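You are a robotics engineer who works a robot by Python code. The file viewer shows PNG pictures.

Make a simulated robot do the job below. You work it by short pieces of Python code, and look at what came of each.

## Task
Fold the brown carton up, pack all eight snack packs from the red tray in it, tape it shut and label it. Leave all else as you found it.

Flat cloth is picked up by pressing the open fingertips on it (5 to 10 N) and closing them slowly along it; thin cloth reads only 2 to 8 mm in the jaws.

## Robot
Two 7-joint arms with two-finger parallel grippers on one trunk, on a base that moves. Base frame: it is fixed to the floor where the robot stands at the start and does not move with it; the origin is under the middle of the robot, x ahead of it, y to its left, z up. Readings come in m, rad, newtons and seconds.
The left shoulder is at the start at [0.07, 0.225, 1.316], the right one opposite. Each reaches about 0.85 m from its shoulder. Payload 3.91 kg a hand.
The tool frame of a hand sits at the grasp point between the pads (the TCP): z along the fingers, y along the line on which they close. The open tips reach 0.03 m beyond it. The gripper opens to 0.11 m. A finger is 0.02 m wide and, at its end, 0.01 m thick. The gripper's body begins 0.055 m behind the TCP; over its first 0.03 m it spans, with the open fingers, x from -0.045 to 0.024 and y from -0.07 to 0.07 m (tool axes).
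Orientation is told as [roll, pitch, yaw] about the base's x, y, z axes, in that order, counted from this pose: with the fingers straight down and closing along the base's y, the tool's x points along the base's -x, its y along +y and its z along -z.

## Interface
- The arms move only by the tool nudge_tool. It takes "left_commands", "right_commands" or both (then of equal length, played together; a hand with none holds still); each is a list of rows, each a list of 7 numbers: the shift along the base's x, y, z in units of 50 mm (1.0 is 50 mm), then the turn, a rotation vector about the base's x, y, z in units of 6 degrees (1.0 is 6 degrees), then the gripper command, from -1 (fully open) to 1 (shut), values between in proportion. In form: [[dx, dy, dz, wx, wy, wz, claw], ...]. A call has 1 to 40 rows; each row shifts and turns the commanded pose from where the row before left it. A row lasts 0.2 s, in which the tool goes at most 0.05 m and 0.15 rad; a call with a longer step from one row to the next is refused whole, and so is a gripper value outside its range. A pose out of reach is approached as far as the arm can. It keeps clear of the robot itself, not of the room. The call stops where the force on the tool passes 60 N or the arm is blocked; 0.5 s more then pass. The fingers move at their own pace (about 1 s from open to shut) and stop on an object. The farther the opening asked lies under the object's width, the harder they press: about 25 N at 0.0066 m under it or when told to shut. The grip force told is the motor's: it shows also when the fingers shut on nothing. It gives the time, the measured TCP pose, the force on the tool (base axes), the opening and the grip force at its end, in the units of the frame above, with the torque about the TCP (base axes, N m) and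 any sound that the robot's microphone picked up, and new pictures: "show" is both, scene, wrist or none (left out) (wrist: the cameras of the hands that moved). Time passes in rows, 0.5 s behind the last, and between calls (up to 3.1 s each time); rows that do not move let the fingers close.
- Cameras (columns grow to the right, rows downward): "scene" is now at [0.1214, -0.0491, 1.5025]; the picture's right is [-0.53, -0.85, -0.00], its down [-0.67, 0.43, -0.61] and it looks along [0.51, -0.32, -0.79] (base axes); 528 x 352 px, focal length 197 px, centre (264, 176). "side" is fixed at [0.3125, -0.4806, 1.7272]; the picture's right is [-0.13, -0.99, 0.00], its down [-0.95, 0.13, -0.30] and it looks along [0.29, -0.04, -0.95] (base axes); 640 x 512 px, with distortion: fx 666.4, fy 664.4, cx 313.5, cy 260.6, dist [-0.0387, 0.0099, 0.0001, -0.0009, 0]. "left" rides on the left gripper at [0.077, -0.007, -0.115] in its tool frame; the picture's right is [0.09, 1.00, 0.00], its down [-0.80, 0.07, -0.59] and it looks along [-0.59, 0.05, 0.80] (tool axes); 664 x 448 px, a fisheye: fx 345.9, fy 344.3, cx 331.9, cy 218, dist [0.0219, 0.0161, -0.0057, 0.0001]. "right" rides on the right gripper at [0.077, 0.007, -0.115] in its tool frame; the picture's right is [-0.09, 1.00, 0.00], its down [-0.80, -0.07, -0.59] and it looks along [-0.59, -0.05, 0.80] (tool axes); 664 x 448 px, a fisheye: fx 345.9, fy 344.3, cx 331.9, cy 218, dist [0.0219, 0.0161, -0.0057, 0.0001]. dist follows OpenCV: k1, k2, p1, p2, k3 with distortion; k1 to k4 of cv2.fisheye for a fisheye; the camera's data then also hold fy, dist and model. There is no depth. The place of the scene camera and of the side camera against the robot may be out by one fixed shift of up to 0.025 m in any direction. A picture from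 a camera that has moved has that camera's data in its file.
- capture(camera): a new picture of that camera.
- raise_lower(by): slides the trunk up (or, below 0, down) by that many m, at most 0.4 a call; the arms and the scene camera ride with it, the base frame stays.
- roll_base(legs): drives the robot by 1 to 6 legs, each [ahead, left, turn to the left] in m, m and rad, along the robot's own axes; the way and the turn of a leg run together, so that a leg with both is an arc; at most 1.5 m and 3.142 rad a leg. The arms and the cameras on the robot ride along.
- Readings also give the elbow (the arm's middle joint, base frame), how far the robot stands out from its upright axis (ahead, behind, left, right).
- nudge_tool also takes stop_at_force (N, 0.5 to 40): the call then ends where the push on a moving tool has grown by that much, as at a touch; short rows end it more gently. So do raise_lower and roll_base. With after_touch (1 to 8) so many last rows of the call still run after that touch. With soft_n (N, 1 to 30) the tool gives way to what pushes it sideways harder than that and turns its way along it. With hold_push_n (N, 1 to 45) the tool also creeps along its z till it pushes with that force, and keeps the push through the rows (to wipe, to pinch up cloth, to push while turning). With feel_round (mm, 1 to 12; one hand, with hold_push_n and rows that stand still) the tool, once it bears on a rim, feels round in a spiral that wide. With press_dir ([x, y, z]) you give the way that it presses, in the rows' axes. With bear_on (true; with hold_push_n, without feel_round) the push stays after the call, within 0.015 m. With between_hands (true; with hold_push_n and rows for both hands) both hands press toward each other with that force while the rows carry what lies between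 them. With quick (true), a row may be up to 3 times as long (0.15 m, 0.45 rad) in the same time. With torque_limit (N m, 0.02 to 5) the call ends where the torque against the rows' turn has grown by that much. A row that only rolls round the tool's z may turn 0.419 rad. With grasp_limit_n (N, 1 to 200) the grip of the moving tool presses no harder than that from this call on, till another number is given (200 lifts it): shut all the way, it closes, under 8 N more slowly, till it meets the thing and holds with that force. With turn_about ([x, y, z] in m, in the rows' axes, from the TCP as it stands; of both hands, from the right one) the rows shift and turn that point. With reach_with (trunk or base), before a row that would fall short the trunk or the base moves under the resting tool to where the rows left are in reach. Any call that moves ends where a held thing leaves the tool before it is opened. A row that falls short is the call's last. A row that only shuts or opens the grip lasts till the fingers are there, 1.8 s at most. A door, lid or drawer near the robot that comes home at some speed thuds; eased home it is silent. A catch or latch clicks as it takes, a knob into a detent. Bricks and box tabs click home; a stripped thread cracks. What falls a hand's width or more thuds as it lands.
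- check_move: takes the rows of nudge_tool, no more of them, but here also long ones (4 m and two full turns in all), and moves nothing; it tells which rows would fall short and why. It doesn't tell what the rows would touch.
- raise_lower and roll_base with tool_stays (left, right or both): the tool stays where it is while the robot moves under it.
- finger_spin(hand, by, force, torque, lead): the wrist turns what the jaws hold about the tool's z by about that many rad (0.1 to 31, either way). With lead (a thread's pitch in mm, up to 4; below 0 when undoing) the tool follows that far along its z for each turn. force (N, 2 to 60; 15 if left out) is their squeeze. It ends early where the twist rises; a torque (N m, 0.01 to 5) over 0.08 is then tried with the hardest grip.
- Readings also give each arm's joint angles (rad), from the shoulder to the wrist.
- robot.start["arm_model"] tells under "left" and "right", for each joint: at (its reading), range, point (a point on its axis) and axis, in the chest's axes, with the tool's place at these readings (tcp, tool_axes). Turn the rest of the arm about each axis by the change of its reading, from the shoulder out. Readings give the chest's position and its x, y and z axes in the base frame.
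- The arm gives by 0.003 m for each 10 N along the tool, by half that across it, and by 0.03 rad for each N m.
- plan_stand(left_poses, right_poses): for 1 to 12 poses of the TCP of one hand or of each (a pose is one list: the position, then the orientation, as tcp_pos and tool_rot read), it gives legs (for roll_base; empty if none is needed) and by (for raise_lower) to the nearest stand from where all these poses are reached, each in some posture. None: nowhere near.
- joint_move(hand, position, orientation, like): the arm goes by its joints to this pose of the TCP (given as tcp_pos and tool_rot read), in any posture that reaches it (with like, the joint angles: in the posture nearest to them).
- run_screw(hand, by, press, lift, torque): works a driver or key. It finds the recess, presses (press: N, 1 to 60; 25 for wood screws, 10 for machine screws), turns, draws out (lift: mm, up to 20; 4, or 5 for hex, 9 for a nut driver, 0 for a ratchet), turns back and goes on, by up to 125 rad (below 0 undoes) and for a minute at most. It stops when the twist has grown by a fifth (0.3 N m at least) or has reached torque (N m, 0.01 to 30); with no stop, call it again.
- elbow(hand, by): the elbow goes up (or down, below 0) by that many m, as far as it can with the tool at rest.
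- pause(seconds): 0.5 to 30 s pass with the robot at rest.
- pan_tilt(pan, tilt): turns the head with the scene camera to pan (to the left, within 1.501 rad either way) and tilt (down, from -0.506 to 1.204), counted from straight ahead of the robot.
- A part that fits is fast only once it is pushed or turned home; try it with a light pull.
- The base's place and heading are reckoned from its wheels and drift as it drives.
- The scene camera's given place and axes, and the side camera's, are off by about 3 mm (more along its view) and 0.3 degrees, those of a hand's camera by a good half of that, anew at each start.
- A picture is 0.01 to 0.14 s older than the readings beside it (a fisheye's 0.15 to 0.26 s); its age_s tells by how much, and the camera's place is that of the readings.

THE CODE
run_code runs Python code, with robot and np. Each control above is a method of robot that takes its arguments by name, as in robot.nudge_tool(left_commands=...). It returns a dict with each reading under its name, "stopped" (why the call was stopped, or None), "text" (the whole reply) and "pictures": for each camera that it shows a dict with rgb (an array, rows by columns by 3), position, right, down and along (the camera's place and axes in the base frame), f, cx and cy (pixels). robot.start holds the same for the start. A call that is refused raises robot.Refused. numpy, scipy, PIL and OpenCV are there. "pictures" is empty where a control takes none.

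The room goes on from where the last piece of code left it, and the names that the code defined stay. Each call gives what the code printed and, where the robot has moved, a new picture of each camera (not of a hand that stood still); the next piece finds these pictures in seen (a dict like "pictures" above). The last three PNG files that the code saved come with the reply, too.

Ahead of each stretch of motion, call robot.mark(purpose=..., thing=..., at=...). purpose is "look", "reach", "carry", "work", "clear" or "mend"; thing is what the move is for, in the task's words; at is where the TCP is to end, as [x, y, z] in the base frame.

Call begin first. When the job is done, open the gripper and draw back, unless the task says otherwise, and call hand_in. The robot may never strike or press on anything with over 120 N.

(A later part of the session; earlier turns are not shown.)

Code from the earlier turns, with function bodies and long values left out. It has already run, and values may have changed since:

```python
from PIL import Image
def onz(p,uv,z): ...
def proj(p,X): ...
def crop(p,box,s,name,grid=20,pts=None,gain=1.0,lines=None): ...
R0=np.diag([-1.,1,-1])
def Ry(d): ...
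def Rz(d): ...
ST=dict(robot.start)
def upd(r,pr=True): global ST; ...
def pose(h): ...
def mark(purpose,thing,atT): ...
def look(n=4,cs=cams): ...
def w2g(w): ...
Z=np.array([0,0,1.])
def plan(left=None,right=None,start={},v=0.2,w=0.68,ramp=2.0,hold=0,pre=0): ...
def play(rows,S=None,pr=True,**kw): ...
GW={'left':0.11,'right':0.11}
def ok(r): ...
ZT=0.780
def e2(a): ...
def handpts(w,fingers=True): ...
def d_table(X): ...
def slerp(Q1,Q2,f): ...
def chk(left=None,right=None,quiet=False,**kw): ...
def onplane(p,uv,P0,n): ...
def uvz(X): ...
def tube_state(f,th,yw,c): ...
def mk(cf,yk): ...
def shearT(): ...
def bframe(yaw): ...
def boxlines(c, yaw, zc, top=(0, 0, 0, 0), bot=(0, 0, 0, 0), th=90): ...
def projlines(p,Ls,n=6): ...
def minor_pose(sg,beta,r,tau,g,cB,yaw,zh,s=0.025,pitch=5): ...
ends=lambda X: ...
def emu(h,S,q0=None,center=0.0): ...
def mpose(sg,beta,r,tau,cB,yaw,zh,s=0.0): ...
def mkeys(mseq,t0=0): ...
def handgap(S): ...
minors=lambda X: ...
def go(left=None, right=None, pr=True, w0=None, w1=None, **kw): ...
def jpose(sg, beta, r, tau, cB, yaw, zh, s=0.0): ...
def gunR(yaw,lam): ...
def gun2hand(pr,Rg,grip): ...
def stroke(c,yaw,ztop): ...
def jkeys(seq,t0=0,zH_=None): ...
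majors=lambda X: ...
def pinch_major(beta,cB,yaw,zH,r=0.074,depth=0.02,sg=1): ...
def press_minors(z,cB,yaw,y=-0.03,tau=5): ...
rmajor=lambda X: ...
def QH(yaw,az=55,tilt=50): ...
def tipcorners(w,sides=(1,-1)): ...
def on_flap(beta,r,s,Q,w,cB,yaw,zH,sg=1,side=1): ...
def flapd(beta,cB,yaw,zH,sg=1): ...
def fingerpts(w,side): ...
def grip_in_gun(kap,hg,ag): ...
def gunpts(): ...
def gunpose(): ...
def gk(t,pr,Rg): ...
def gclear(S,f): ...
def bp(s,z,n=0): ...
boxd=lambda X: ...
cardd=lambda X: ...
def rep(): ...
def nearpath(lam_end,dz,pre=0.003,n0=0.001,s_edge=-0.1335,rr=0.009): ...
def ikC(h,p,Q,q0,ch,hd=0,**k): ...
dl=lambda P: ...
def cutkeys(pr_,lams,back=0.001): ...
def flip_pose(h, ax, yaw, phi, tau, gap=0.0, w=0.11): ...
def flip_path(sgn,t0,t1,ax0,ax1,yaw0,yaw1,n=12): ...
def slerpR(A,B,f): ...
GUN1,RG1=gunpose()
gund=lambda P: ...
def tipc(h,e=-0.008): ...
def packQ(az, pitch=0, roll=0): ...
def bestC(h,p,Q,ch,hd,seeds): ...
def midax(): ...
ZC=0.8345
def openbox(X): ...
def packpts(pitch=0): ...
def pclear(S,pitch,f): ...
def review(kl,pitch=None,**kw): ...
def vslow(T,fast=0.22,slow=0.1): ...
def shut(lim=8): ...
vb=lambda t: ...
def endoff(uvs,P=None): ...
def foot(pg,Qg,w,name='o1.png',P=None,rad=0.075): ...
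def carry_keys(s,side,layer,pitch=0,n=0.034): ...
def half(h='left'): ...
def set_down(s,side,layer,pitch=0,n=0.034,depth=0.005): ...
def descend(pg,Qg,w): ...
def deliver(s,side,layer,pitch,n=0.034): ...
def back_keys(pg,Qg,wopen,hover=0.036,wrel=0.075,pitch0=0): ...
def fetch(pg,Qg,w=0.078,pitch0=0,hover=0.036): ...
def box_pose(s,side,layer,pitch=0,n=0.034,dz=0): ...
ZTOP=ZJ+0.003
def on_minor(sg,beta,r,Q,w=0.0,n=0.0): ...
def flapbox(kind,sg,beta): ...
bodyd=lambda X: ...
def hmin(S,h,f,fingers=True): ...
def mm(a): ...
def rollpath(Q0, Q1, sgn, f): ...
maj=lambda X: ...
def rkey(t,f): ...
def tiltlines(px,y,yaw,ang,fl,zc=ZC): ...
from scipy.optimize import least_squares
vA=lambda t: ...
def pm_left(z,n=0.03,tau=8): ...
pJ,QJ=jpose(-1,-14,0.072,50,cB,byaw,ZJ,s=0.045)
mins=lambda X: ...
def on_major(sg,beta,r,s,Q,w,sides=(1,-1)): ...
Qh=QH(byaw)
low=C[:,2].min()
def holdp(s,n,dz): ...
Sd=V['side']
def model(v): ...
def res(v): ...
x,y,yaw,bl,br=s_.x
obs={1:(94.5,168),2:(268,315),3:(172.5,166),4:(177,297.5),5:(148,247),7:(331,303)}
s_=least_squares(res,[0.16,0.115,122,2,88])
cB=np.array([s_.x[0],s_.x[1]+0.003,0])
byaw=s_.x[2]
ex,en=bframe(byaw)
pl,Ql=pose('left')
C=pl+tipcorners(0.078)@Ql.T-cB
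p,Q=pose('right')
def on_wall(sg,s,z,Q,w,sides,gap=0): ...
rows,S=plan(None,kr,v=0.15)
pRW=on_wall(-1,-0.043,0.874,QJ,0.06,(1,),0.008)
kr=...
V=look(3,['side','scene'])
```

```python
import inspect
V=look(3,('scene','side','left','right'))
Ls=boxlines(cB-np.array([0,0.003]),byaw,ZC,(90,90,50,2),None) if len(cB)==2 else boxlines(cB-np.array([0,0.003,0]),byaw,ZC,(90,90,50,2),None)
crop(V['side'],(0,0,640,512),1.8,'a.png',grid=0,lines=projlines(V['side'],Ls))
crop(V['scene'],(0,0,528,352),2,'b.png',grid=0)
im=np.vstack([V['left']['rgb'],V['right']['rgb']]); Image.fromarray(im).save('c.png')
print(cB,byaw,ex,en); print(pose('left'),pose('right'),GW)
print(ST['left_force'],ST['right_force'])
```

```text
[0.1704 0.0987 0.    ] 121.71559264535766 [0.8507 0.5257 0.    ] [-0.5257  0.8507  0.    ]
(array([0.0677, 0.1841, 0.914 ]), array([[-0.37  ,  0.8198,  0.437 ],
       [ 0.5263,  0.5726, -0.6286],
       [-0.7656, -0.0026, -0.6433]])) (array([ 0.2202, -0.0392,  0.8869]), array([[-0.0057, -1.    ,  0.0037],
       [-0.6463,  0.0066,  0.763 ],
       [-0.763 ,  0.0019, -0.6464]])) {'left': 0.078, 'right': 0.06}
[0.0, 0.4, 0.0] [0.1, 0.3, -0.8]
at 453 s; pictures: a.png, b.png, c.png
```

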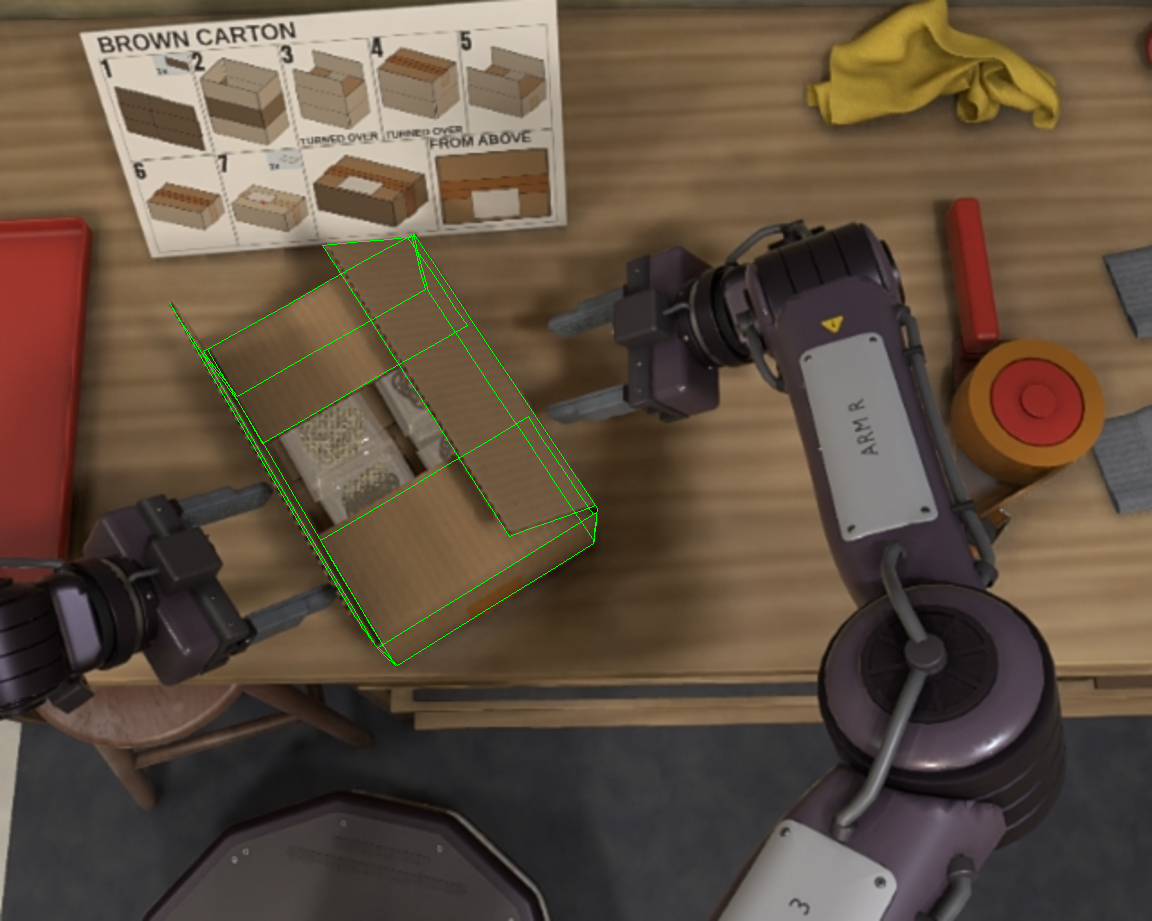

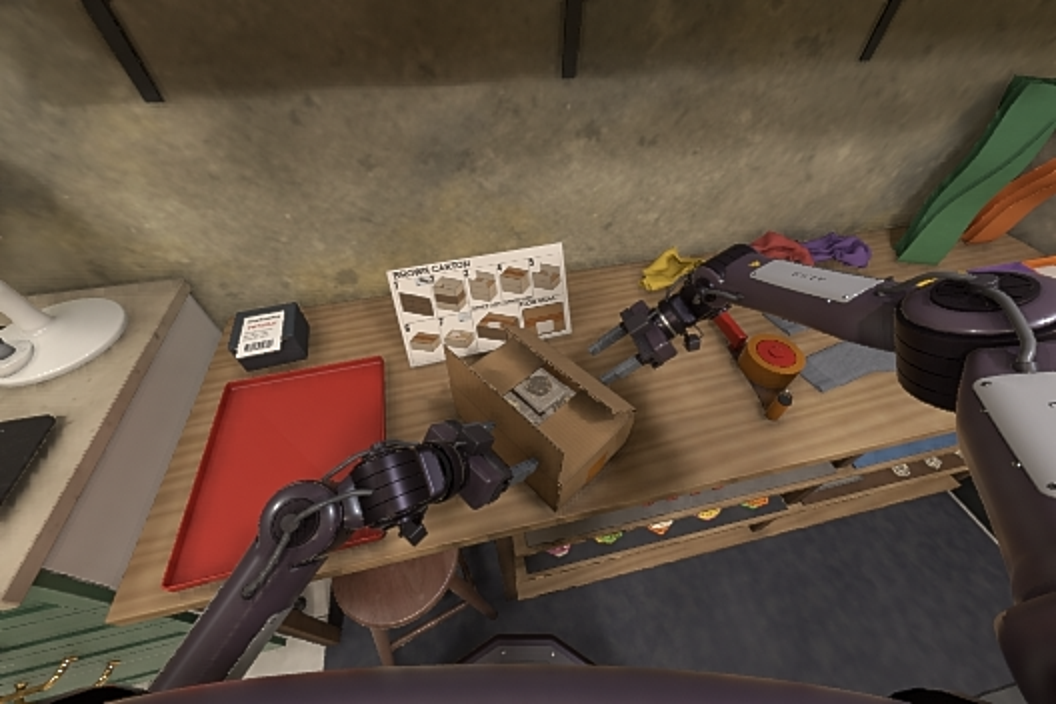

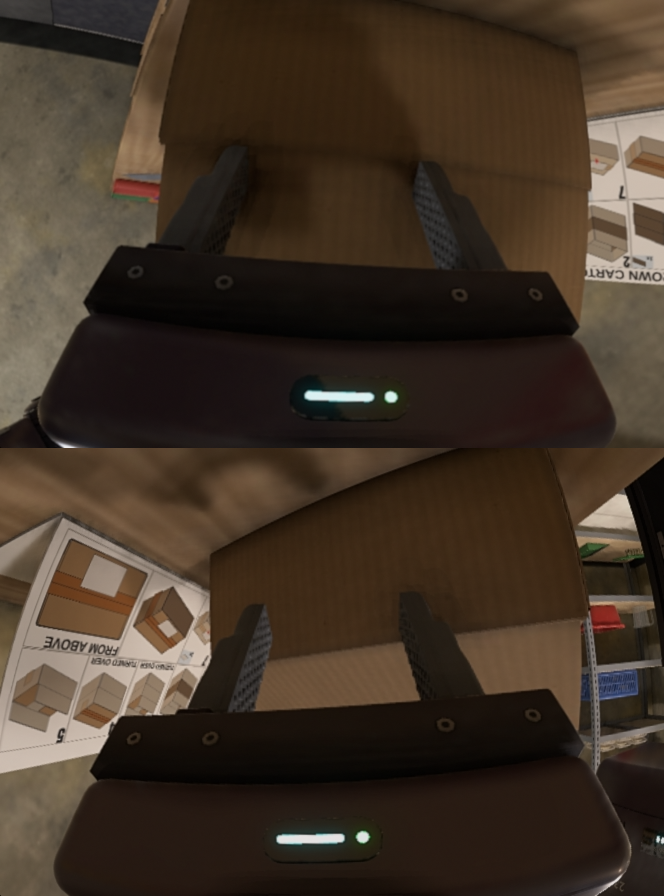

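```python
def setbox(c,yaw):
    global cB,byaw,ex,en
    cB=np.array([c[0],c[1],0.]); byaw=yaw; ex,en=bframe(yaw)
c0,y0=cB.copy(),byaw
print(tipcorners(0.06,(1,))@QJ.T, tipcorners(0.06,(-1,))@QJ.T)
def QLs(yaw): return Rz(yaw-90-90)@Ry(-50)@R0
def QRs(yaw): return Rz(min(0,yaw-90))@QJ
print(np.round(QLs(125.1)-Qh,3))
c1,y1=np.array([0.150,0.11,0]),88.
KL=[];KR=[]
for u in np.linspace(0,1,7):
    setbox(c0+(c1-c0)*u,y0+(y1-y0)*u)
    KL.append((u*3,on_wall(1,-0.041,0.874,QLs(byaw),0.078,(1,-1),0),QLs(byaw),None))
    KR.append((u*3,on_wall(-1,-0.043,0.874,QRs(byaw),0.06,(1,),0),QRs(byaw),None))
    print(KL[-1][1].round(4),KR[-1][1].round(4))
setbox(c0,y0)
print(pose('left')[0],pose('right')[0])
pl=pose('left')[0]
A_L=[(1,KL[0][1]+en*0.004+Z*0.012,KL[0][2],None),(2,KL[0][1]+en*0.002,KL[0][2],None)]
A_R=[(2,KR[0][1]-en*0.002,KR[0][2],None)]
r=chk(A_L+[(k[0]+2.5,)+k[1:] for k in KL],A_R+[(k[0]+2.5,)+k[1:] for k in KR])
rows,S=plan(A_L+[(k[0]+2.5,)+k[1:] for k in KL],A_R+[(k[0]+2.5,)+k[1:] for k in KR])
print(hmin(S,'left',d_table).min(),hmin(S,'right',d_table).min(),hmin(S,'right',cardd).min())
```

```text
[[-0.0297  0.029  -0.0124]
 [-0.0377  0.0291 -0.0124]
 [-0.0298  0.0175 -0.0262]
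 [-0.0378  0.0175 -0.0262]] [[ 0.0302  0.0285 -0.0124]
 [ 0.0382  0.0284 -0.0124]
 [ 0.0301  0.0169 -0.0262]
 [ 0.0381  0.0169 -0.0262]]
[[0. 0. 0.]
 [0. 0. 0.]
 [0. 0. 0.]]
[0.0712 0.1811 0.8867] [ 0.2198 -0.0332  0.8869]
[0.0764 0.1923 0.8867] [ 0.2059 -0.0321  0.8868]
[0.0824 0.2026 0.8867] [ 0.1919 -0.03    0.8868]
[0.0892 0.212  0.8867] [ 0.178  -0.0268  0.8867]
[0.0967 0.2203 0.8867] [ 0.1641 -0.0226  0.8867]
[0.1048 0.2275 0.8867] [ 0.1505 -0.0172  0.8867]
[0.1133 0.2336 0.8867] [ 0.1365 -0.0122  0.8867]
[0.0677 0.1841 0.914 ] [ 0.2202 -0.0392  0.8869]
7 rows: every row is in reach
0.07973057777880221 0.07973061882897603 0.14324360427133057
at 453 s; pictures: scene, side
```

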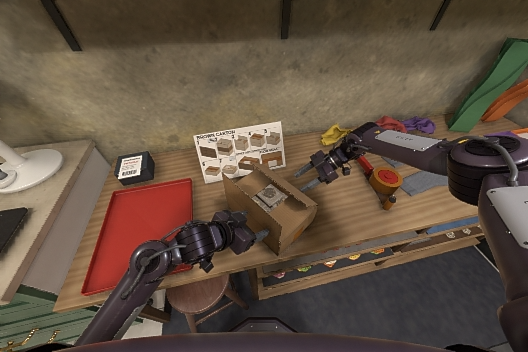

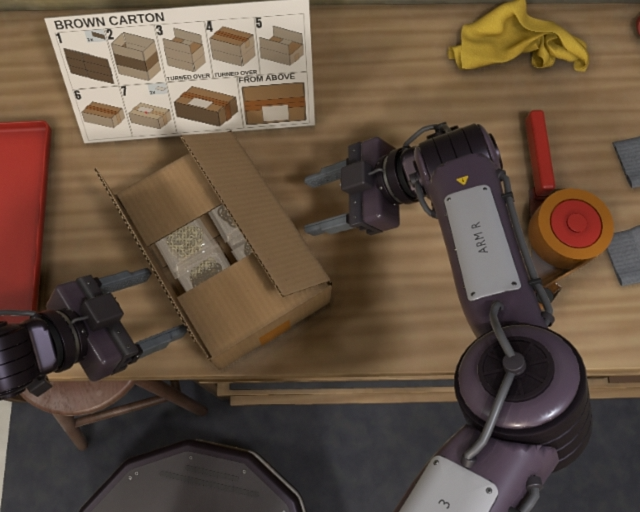

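```python
mark('reach','brown carton',KL[0][1])
r=go(A_L,A_R,v=0.08,ramp=1.5)
if not r['stopped'] and np.linalg.norm(ST['left_force'])<8 and np.linalg.norm(ST['right_force'])<8:
    mark('mend','brown carton',KL[-1][1])
    st={h:(K[0][1]+sg*en*0.002,K[0][2]) for h,K,sg in (('left',KL,1),('right',KR,-1))}
    KL2=[];KR2=[]
    for u in np.linspace(0,1,7)[1:]:
        setbox(c0+(c1-c0)*u,y0+(y1-y0)*u)
        KL2.append((u*3,on_wall(1,-0.041,0.874,QLs(byaw),0.078,(1,-1),0.002),QLs(byaw),None))
        KR2.append((u*3,on_wall(-1,-0.043,0.874,QRs(byaw),0.06,(1,),0.002),QRs(byaw),None))
    rows,S=plan(KL2,KR2,v=0.06,w=0.35,ramp=2,pre=3,hold=1)
    r=play(rows,S,hold_push_n=4,between_hands=True)
V=look(2,('side',))
Ls=boxlines(cB-np.array([0,0.003,0]),byaw,ZC,(90,90,50,2),None)
crop(V['side'],(0,60,480,420),2.2,'a.png',grid=0,lines=projlines(V['side'],Ls))
```

```text
t=454.4 stopped=None
 l p=[0.0697 0.1828 0.8853] z=[ 0.41 -0.65 -0.64] x=[-0.34  0.55 -0.77] F=[ 0.5 -0.5  0.1] M=[-0.03 -0.02  0.01] w=0.0777 g=0.1 q=[-0.26  0.4  -0.32  2.18 -0.67 -0.75  0.48]
 r p=[ 0.2227 -0.0357  0.8889] z=[ 0.    0.76 -0.65] x=[-0.01 -0.65 -0.76] F=[-0.1  0.8  0.9] M=[-0.02  0.02 -0.02] w=0.0602 g=0.0 q=[ 1.46  0.49 -2.08  0.87 -0.63  1.08  0.57]
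 | left joints allow a turn about the tool's z of: [4.014, -1.571] right joints allow a turn about the tool's z of: [3.142, -4.363] stops so far: 3, the hardest at 62 N
   left off by [-0.5  0.  -1.4] mm 0.2 deg
   right off by [ 1.8 -0.8  2. ] mm 0.4 deg
t=457.6 stopped=None
 l p=[0.1143 0.2347 0.8879] z=[-0.03 -0.77 -0.64] x=[ 0.03  0.64 -0.77] F=[-1.5  3.7  1.2] M=[ 0.    0.07 -0.19] w=0.0782 g=0.5 q=[ 0.19  0.58 -0.25  1.8  -1.36 -0.19  0.48]
 r p=[ 0.135  -0.0111  0.8843] z=[ 0.03  0.77 -0.64] x=[-0.03 -0.64 -0.77] F=[ 0.3 -2.3  0.4] M=[-0.05  0.01  0.03] w=0.0596 g=0.2 q=[ 1.44  0.83 -1.94  1.42 -0.64  0.76  0.61]
 | left joints allow a turn about the tool's z of: [3.665, -2.443] right joints allow a turn about the tool's z of: [2.793, -4.014] stops so far: 3, the hardest at 62 N
   left off by [ 1.  -1.   1.2] mm 0.3 deg
   right off by [-1.4  3.1 -2.4] mm 0.4 deg
at 458 s; pictures: scene, right, left, side, a.png
```

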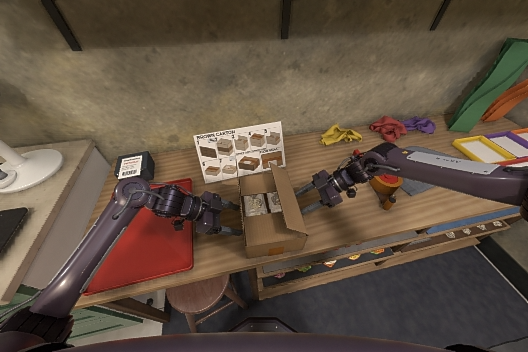

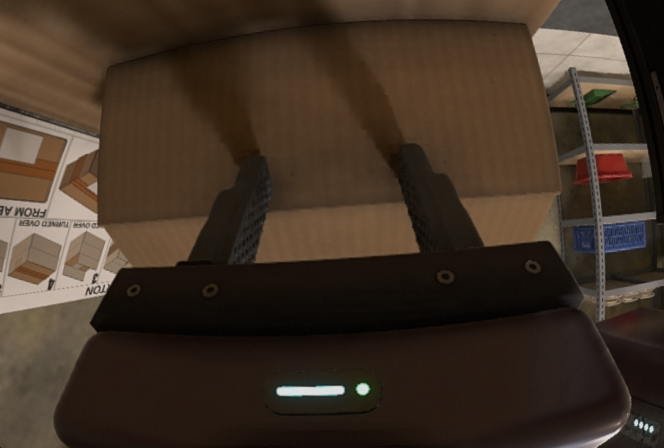

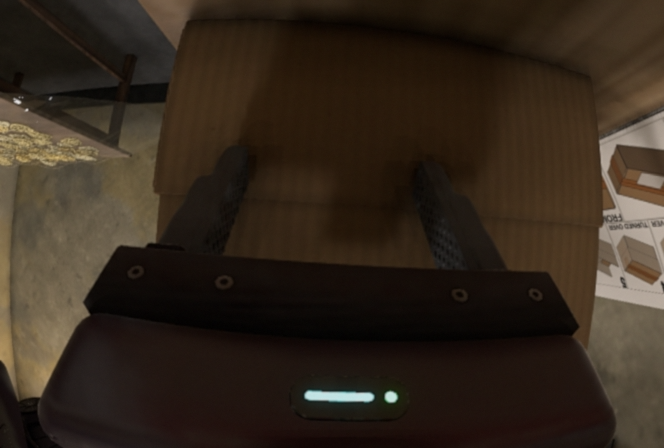

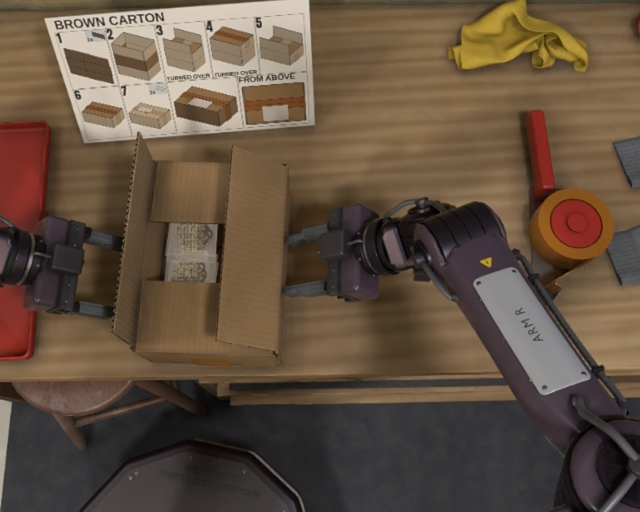

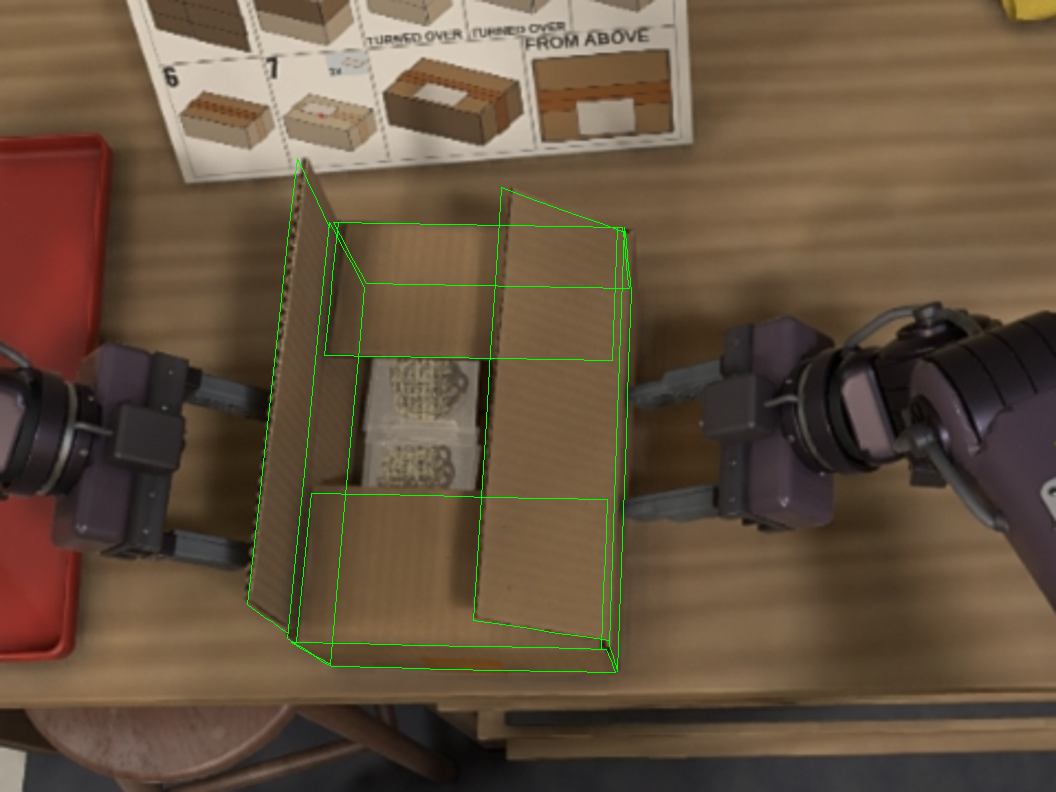

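```python
setbox((0.150,0.111),87.6)
Qr=QRs(byaw); pr_=pose('right')[0]
def nrmM(sg,b): return sg*en*np.cos(np.radians(b))+Z*np.sin(np.radians(b))
sR=-0.004
KR=[(0.6,pr_-en*0.006+Z*0.018,Qr,None),
    (1.4,on_major(-1,48,0.015,sR,Qr,0.06)+nrmM(-1,48)*0.011,Qr,None),
    (2.5,on_major(-1,48,0.062,sR,Qr,0.06)+nrmM(-1,48)*0.008,Qr,None),
    (3.2,on_major(-1,58,0.070,sR,Qr,0.06),Qr,None),
    (3.9,on_major(-1,73,0.070,sR,Qr,0.06),Qr,None),
    (4.7,on_major(-1,88.5,0.070,sR,Qr,0.06),Qr,None)]
rows,S=plan(None,KR,v=0.1,ramp=2)
print(len(rows['right'])); 
print('body',(hmin(S,'right',bodyd)*1000).round(0)); print('flap50',(hmin(S,'right',flapbox('major',-1,48))*1000).round(0))
good=ok(chk(None,KR,v=0.1))
if good and hmin(S,'right',bodyd)[1:].min()>-0.002:
    mark('work','brown carton',KR[-1][1])
    r=play(rows,S)
    if not r['stopped']:
        g=w2g(GW['right'])
        r=upd(robot.nudge_tool(right_commands=[[0,0,0,0,0,0,g]]*3,hold_push_n=10,press_dir=[0,0,-1],bear_on=True))
        print('contact vs model',((pose('right')[0]-on_major(-1,90,0.070,sR,Qr,0.06))*1000).round(1))
```

```text
10
body [-0.  4. 15. 14. 26. 39. 48. 45. 33. 16.  7.]
flap50 [13.  9. 10. 10. 12. 13.  9. -1. -1.  1.  1.]
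10 rows: every row is in reach
t=460.0 stopped=None
 l p=[0.1147 0.2339 0.888 ] z=[-0.03 -0.77 -0.64] x=[ 0.03  0.64 -0.77] F=[-1.1  0.9 -0.1] M=[ 0.02 -0.02 -0.03] w=0.0778 g=0.1 q=[ 0.19  0.58 -0.25  1.81 -1.35 -0.19  0.49]
 r p=[0.1456 0.0735 0.9175] z=[ 0.04  0.76 -0.64] x=[-0.03 -0.64 -0.77] F=[ 1.4 -0.7  3.1] M=[ 0.04 -0.03  0.01] w=0.0600 g=0.1 q=[ 1.44  0.75 -1.85  1.54 -0.63  0.6   0.8 ]
 | right joints allow a turn about the tool's z of: [2.443, -4.189] stops so far: 3, the hardest at 62 N
   right off by [1.3 0.3 0.5] mm 0.0 deg
t=461.0 stopped=None
 l p=[0.1147 0.2339 0.888 ] z=[-0.03 -0.77 -0.64] x=[ 0.03  0.64 -0.77] F=[-0.2  1.7 -0.5] M=[-0.01 -0.   -0.03] w=0.0778 g=0.0 q=[ 0.19  0.58 -0.25  1.81 -1.35 -0.19  0.49]
 r p=[0.145  0.0742 0.9115] z=[ 0.04  0.77 -0.64] x=[-0.03 -0.64 -0.77] F=[-0.3 -0.   3.6] M=[ 0.08 -0.   -0.01] w=0.0600 g=0.1 q=[ 1.44  0.74 -1.85  1.54 -0.62  0.59  0.79]
 | right joints allow a turn about the tool's z of: [2.443, -4.189] stops so far: 3, the hardest at 62 N
contact vs model [ 0.8  0.8 -3.7]
at 461 s; pictures: scene, right, side
```

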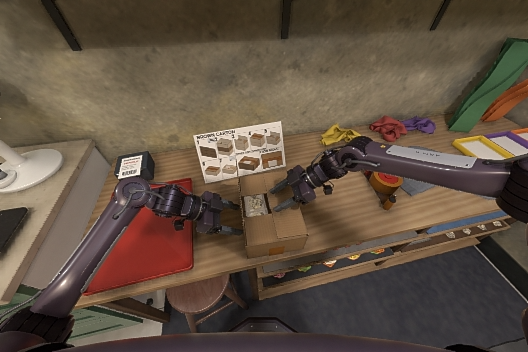

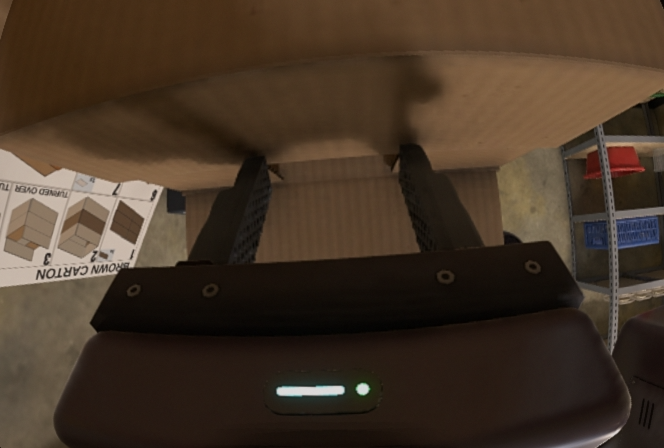

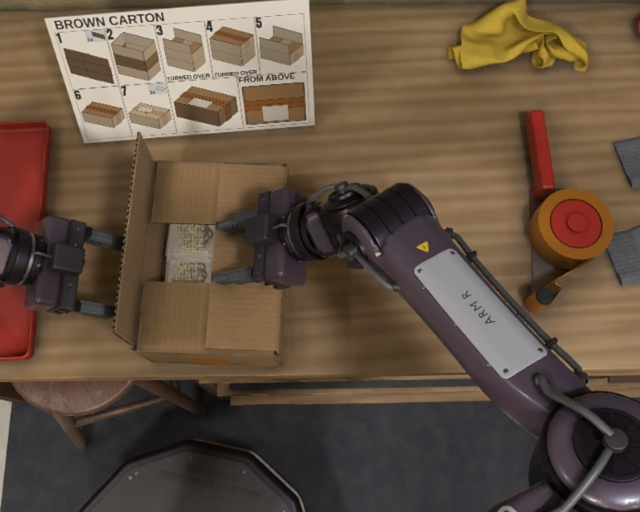

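```python
r=robot.capture(camera='right'); print([k for k in r.keys()][:40]); print(r['text'][:1500])
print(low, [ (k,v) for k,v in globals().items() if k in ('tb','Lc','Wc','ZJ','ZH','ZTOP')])
```

```text
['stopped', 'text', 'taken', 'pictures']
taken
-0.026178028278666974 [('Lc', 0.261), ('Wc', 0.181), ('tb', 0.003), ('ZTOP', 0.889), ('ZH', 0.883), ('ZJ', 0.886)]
at 461 s; pictures: none, as the robot has not moved
```

```python
Ql=QLs(byaw); Qh=QH(byaw); pl=pose('left')[0]
print('side +1 offset',(tipcorners(0.078,(1,))@Ql.T).mean(0).round(3))
far=(1,) if (tipcorners(0.078,(1,))@Ql.T).mean(0)@ex>0 else (-1,)
Qm=Rz(13)@Ql
KL=[(0.5,pl+en*0.005+Z*0.015,Ql,None),
    (1.6,on_major(1,0,0.060,-0.041,Ql,0.078)+en*0.004,Ql,None),
    (2.3,on_major(1,15,0.070,-0.041,Ql,0.078),Ql,None),
    (3.0,on_major(1,35,0.070,-0.043,Ql,0.078),Ql,None),
    (3.7,on_major(1,55,0.070,-0.052,Ql,0.078),Ql,None),
    (4.4,on_major(1,73,0.070,-0.066,Ql,0.078),Ql,None),
    (5.1,on_major(1,83,0.070,-0.031,Qm,0.078,far),Qm,None),
    (6.0,holdp(-0.069,-0.002,0.003),Qh,None)]
rows,S=plan(KL,None,v=0.11,w=0.55,ramp=2)
print(len(rows['left']))
pr_,Qr_=pose('right'); PR=pr_+handpts(0.06)@Qr_.T
from scipy.spatial.distance import cdist
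print('hand gap',np.array([cdist(p+handpts(w)@q.T,PR).min() for p,q,w in zip(*S['left'])]).round(3))
print('body',(hmin(S,'left',bodyd)*1000).round(0))
for p,q in list(zip(*S['left'][:2]))[-6:]:
    print([np.r_[((p+(tipcorners(0.078,(sd,))@q.T)[np.argmin((tipcorners(0.078,(sd,))@q.T)[:,2])])-bp(0,ZTOP))@np.c_[ex,en,Z]].round(4) for sd in (1,-1)])
good=ok(chk(KL,None,v=0.11,w=0.55))
o=emu('left',S['left']); print([np.round(x[0],2) for x in o[::4]],max(x[1] for x in o))
```

```text
side +1 offset [ 0.042 -0.025 -0.019]
15
hand gap [0.104 0.107 0.107 0.11  0.116 0.102 0.084 0.067 0.047 0.027 0.022 0.02  0.019 0.02  0.022 0.023]
body [-2.  4. 19. 35. 54. 58. 54. 48. 36. 22. 17. 14. 11.  9.  8.  8.]
[array([-0.0329,  0.0209,  0.0116]), array([-0.1103,  0.011 ,  0.0116])]
[array([-0.0349,  0.0207,  0.0084]), array([-0.1108,  0.0026,  0.0084])]
[array([-0.0292,  0.0238,  0.0059]), array([-0.1102, -0.0051,  0.0059])]
[array([-0.0384,  0.0222,  0.0041]), array([-0.1086, -0.0117,  0.0041])]
[array([-0.033 ,  0.0282,  0.0032]), array([-0.106 , -0.0172,  0.0032])]
[array([-0.0338,  0.0297,  0.003 ]), array([-0.1043, -0.0196,  0.003 ])]
15 rows: every row is in reach
[array([ 0.19,  0.6 , -0.23,  1.85, -1.38, -0.17,  0.53]), array([ 0.35,  0.61, -0.26,  1.97, -1.46, -0.15,  0.78]), array([ 0.3 ,  0.49, -0.42,  1.97, -1.32, -0.35,  0.75]), array([ 0.03,  0.43, -0.47,  2.15, -0.89, -0.77,  0.75])] 6.800406937739297e-16
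at 461 s; pictures: scene, side
```

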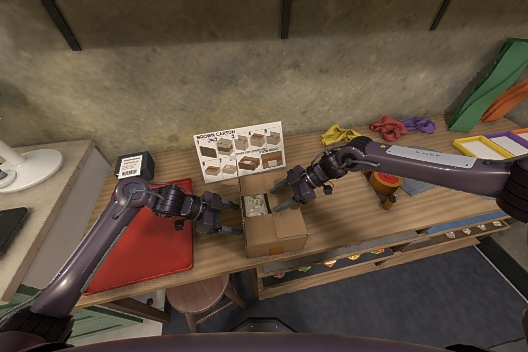

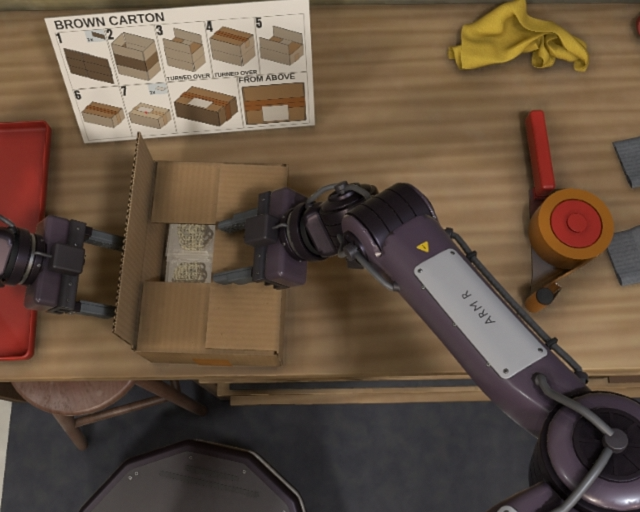

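```python
if good:
    mark('work','brown carton',KL[-1][1])
    r=play(rows,S)
    print('left dz',((pose('left')[0]-holdp(-0.069,-0.002,0))*1000).round(1),'right dz',((pose('right')[0]-on_major(-1,90,0.070,sR,Qr,0.06))*1000).round(1))
V=look(2,('side',))
Ls=boxlines(cB-np.array([0,0.003,0]),byaw,ZC,(90,90,90,90),None)
crop(V['side'],(0,60,480,420),2.2,'a.png',grid=0,lines=projlines(V['side'],Ls))
```

```text
t=464.3 stopped=None
 l p=[0.0643 0.1312 0.9191] z=[ 0.4  -0.65 -0.64] x=[-0.34  0.54 -0.77] F=[-6.3  6.3  5.3] M=[-0.18  0.16 -0.48] w=0.0785 g=0.4 q=[ 0.13  0.59 -0.73  2.19 -0.56 -0.83  0.84]
 r p=[0.1469 0.0699 0.8983] z=[ 0.04  0.76 -0.65] x=[-0.03 -0.65 -0.76] F=[ 3.1 -6.6  4.6] M=[-0.06 -0.02  0.12] w=0.0590 g=0.2 q=[ 1.41  0.72 -1.86  1.5  -0.61  0.6   0.76]
 | left joints allow a turn about the tool's z of: [4.887, -2.094] stops so far: 3, the hardest at 62 N
   left off by [-4.3 -0.   0.9] mm 1.1 deg
left dz [-4.3 -0.   3.9] right dz [  2.6  -3.5 -16.9]
at 464 s; pictures: scene, right, left, side, a.png
```

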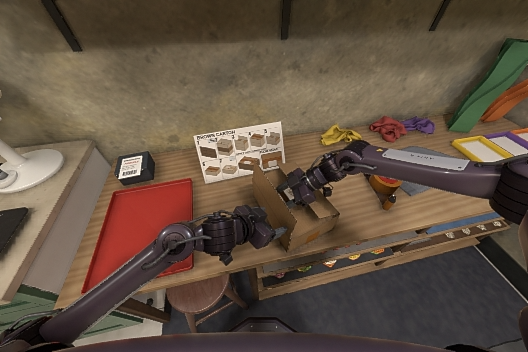

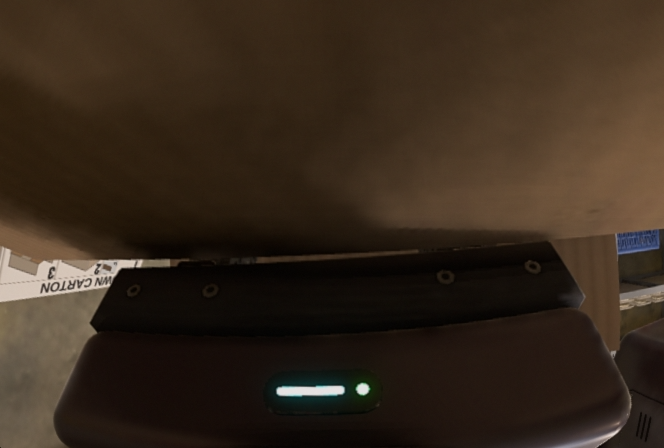

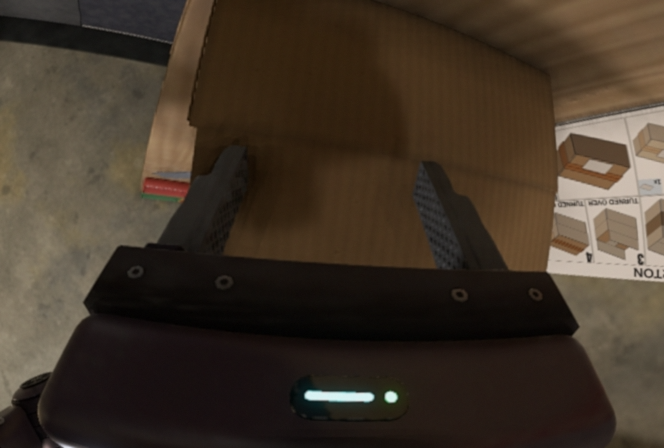

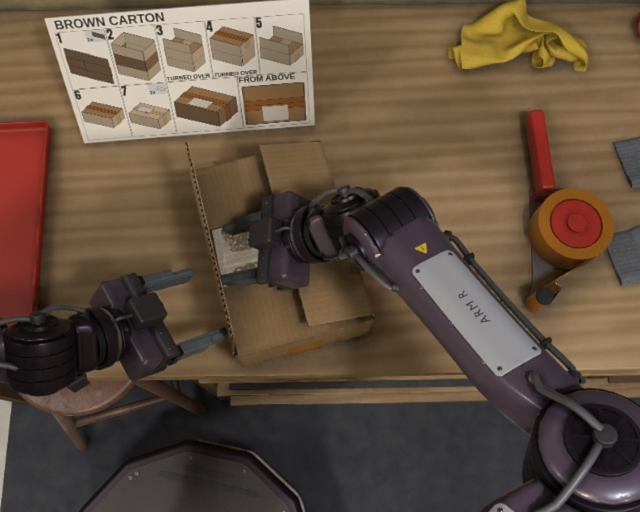

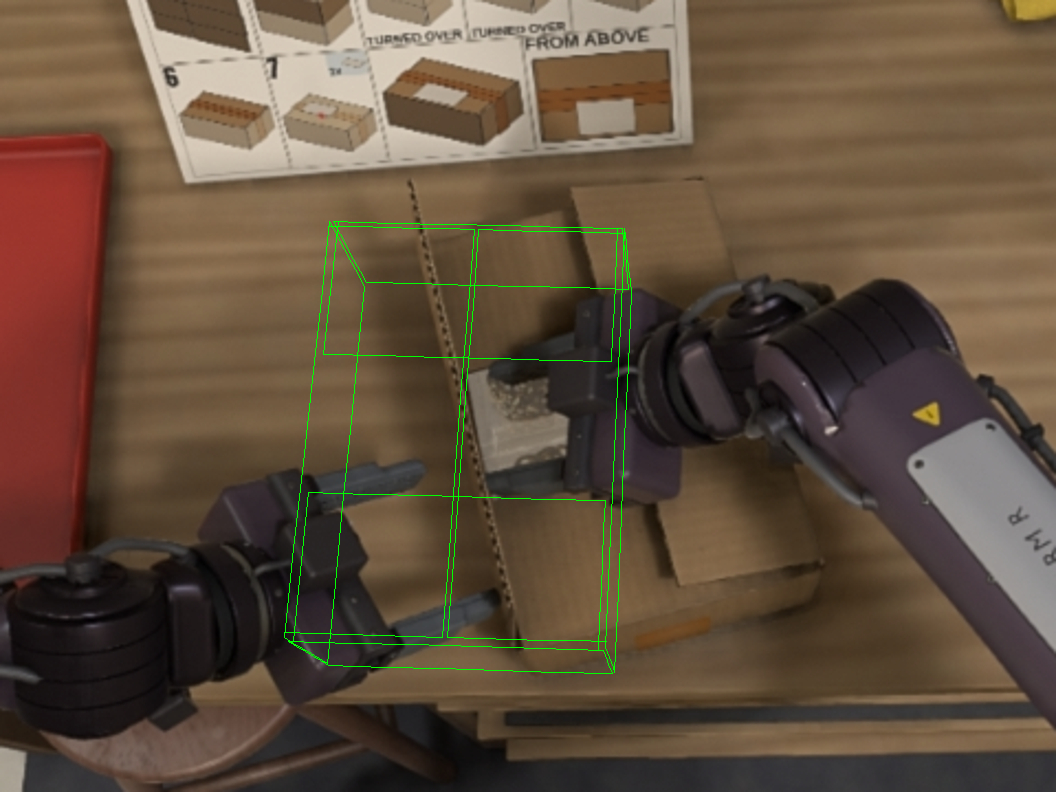

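```python
V=look(3,('side','scene'))
P=V['side']
def up(u,v): return ((u+0.5)/2.2-0.5,(v+0.5)/2.2+60-0.5)
pts={'far left top':(up(430,238),0.886),'near left top':(up(520,646),0.886),'near right top':(up(822,565),0.887),'far right top':(up(702,180),0.887),'near right bot':(up(815,600),ZT),'near left bot':(up(545,670),ZT),'flap far tip':(up(410,181),0.9765)}
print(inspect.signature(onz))
for k,(uv,z) in pts.items(): print(k,np.round(onz(P,uv,z),4))
crop(P,(150,110,410,390),4,'a.png',grid=20,gain=1.3)
crop(V['scene'],(200,130,400,290),5,'b.png',grid=20,gain=1.3)
```

```text
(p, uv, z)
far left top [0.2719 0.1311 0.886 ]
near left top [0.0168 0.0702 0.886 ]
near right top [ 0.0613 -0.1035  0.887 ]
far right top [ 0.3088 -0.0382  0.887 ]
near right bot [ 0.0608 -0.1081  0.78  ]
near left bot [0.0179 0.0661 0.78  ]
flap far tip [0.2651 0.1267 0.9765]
at 464 s; pictures: a.png, b.png
```

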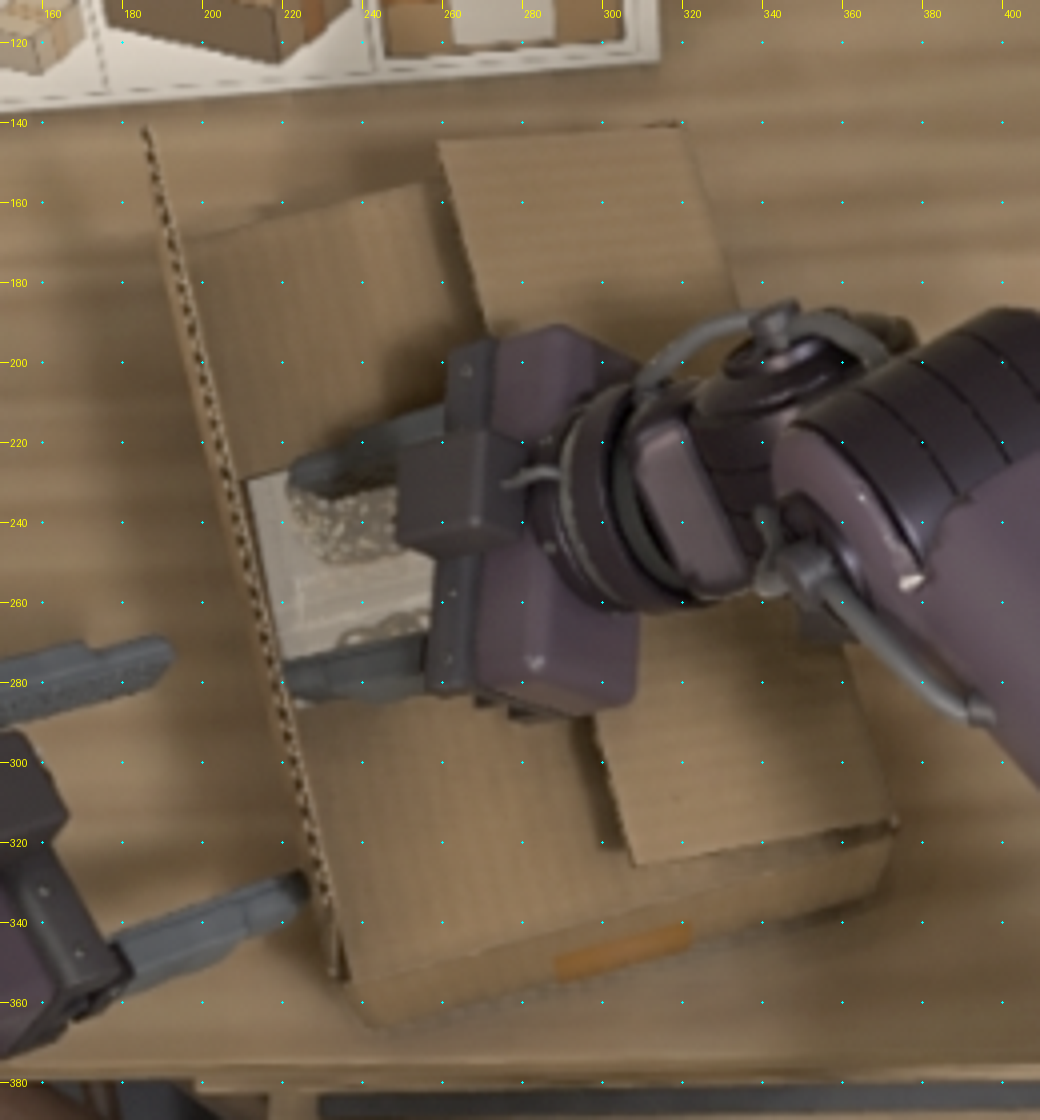

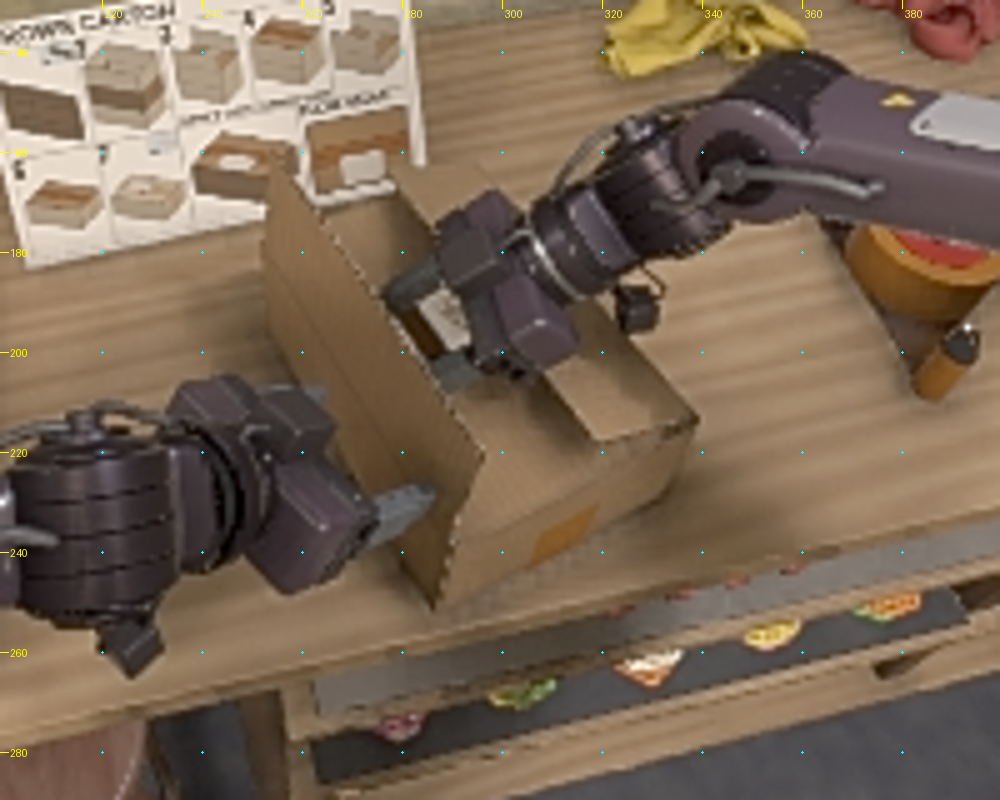

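```python
for c in [(0.150,0.111),(0.165,0.02),(0.150,0.02),(0.165,-0.03),(0.165,-0.07)]:
    setbox(c,88)
    out=[]
    for lam in (-30,-20,-10,0,10):
        k=gk(0,bp(0.1335+0.012,ZTOP-0.047),gunR(88,lam)); S1=([k[1]],[k[2]],[0.022])
        Rg=gunR(88,lam); G=bp(0.1335+0.012,ZTOP-0.047)+gunpts()@Rg.T; H=k[1]+handpts(0.022)@k[2].T
        out.append((lam,int(cardd(G).min()*1e3),int(cardd(H).min()*1e3),int(boxd(G[32:] if False else G[np.linalg.norm((G-bp(0.1455,ZTOP-0.047))@np.c_[ex,Z],axis=1)>0.014]).min()*1e3),int(d_table(G).min()*1e3)))
    print(c,out)
print(gunR(88,0).round(2)); k=gk(0,bp(0.1455,ZTOP-0.047),gunR(88,0)); print(k[1].round(3),k[2].round(2))
setbox((0.1647,0.018),104.1)
```

```text
(0.15, 0.111) [(-30, 0, -2, 39, 50), (-20, -1, 21, 39, 50), (-10, 17, 44, 38, 50), (0, 39, 69, 37, 50), (10, 59, 79, 30, 50)]
(0.165, 0.02) [(-30, 1, 4, 39, 50), (-20, -2, 15, 39, 50), (-10, 10, 44, 38, 50), (0, 31, 63, 37, 50), (10, 52, 74, 30, 50)]
(0.15, 0.02) [(-30, 0, 2, 39, 50), (-20, 4, 28, 39, 50), (-10, 23, 57, 38, 50), (0, 44, 76, 37, 50), (10, 65, 86, 30, 50)]
(0.165, -0.03) [(-30, 3, 36, 39, 50), (-20, 0, 51, 39, 50), (-10, 13, 66, 38, 50), (0, 35, 80, 37, 50), (10, 55, 92, 30, 50)]
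(0.165, -0.07) [(-30, 19, 48, 39, 50), (-20, 19, 80, 39, 50), (-10, 25, 96, 38, 50), (0, 41, 105, 37, 50), (10, 60, 114, 30, 50)]
[[ 0.   -1.   -0.03]
 [ 0.    0.03 -1.  ]
 [ 1.    0.   -0.  ]]
[ 0.344 -0.082  1.037] [[ 0.02 -1.    0.03]
 [ 0.58  0.04  0.82]
 [-0.82 -0.    0.58]]
at 464 s; pictures: none, as the robot has not moved
```

```python
cNow,yNow=(0.1647,0.018),104.1
cF,yF=(0.166,0.001),88.
setbox(cF,yF); Qr=QRs(yF); Ql=QLs(yF)
pStop=on_wall(-1,-0.030,0.877,Qr,0.06,(1,-1),0)
pL0=on_major(1,0,0.068,-0.041,Ql,0.078)
setbox(cNow,yNow)
pr_,Qr_=pose('right'); pl,Ql_=pose('left')
fl=flapbox('major',1,0)
dy=0
while fl(pL0+[0,dy,0]+handpts(0.078)@Ql.T).min()<0.006 or (((pL0+[0,dy,0]+handpts(0.078)@Ql.T)-bp(0,0))@en).min()<0.0995: dy+=0.001
pL1=pL0+[0,dy,0]; print('left ready',pL1.round(4),dy,'stop',pStop.round(4))
KR=[(0.7,pr_+[0,-0.010,0.022],Qr,None),(1.7,pr_+[-0.002,-0.035,0.082],Qr,None),(2.5,np.array([0.141,-0.035,0.998]),Qr,None),(3.4,np.array([0.136,-0.108,0.955]),Qr,None),(4.3,pStop,Qr,None)]
KL=[(0.7,pl+en*0.010+Z*0.004,Ql_,None),(2.4,(pl+pL1)/2+[0,0.016,0.004],slerpR(Ql_,Ql,0.55),None),(4.3,pL1,Ql,None)]
rows,S=plan(KL,KR,v=0.14,ramp=2); print(len(rows['left']))
print('R flap50',mm(hmin(S,'right',flapbox('major',-1,50)))); print('R flap65',mm(hmin(S,'right',flapbox('major',-1,65))))
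print('R leftflap',mm(hmin(S,'right',fl))); print('R body',mm(hmin(S,'right',bodyd)))
print('L flap',mm(hmin(S,'left',fl))); print('L n',mm([((p+handpts(0.078)@q.T-bp(0,0))@en).min()-0.0935 for p,q in zip(*S['left'][:2])]))
GP=GUN1+gunpts()@RG1.T
print('gun',hmin(S,'right',gund).min())
good=ok(chk(KL,KR,v=0.14))
```

```text
left ready [0.1293 0.1556 0.9667] 0.03100000000000002 stop [ 0.1349 -0.1206  0.8897]
13
R flap50 [-1 -1  6 30 37 29 23 24 29 32 27 13 -1  8]
R flap65 [ 0  2 22 36 43 39 43 46 48 45 33 14  0  8]
R leftflap [  0   2  11  18  32  55  81 106 129 150 166 174 178 178]
R body [-12   0  25  50  72  81  87  87  78  64  44  19   6  -5]
L flap [-1  5 12 17 25 29 31 28 25 22 18 13  9  7]
L n [-2  5 12 17 25 29 31 28 25 22 18 13  9  7]
gun 0.07633920998091065
13 rows: every row is in reach
at 464 s; pictures: scene, side
```

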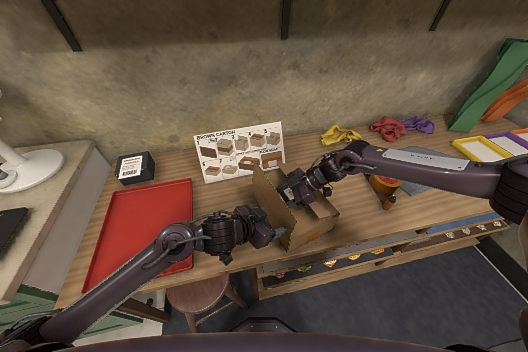

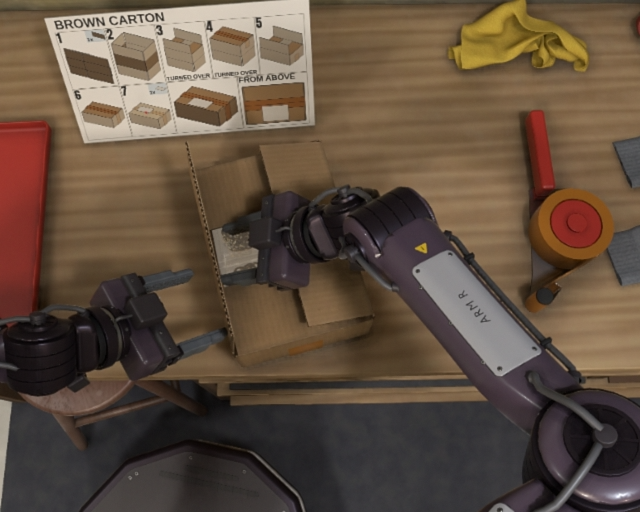

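```python
cF=(0.166,-0.009)
setbox(cF,yF); pStop=on_wall(-1,-0.030,0.877,Qr,0.06,(1,-1),0); setbox(cNow,yNow)
KR=[(0.7,pr_+[0,-0.010,0.022],Qr,None),(1.7,pr_+[-0.002,-0.035,0.080],Qr,None),(2.5,np.array([0.141,-0.045,0.992]),Qr,None),(3.4,np.array([0.136,-0.122,0.945]),Qr,None),(4.3,pStop,Qr,None)]
rows,S=plan(KL,KR,v=0.13,ramp=2)
a=hmin(S,'right',flapbox('major',-1,50)); b=hmin(S,'right',bodyd); print(mm(a),mm(b),hmin(S,'right',gund).min())
if ok(chk(KL,KR,v=0.13)) and a[3:].min()>0.005 and b[3:].min()>0.002:
    mark('mend','brown carton',pStop)
    r=play(rows,S)
V=look(2,('side',))
Ls=boxlines(cB-np.array([0,0.003,0]),byaw,ZC,(90,90,55,0),None)
crop(V['side'],(60,60,540,420),2.2,'a.png',grid=0,lines=projlines(V['side'],Ls))
```

```text
[-1 -1  4 26 35 28 17 18 25 31 34 31 18  5 10] [-12  -1  22  46  67  75  79  82  80  71  57  40  21   8   4] 0.06939333209509116
14 rows: every row is in reach
at 464 s; pictures: scene, side, a.png
```

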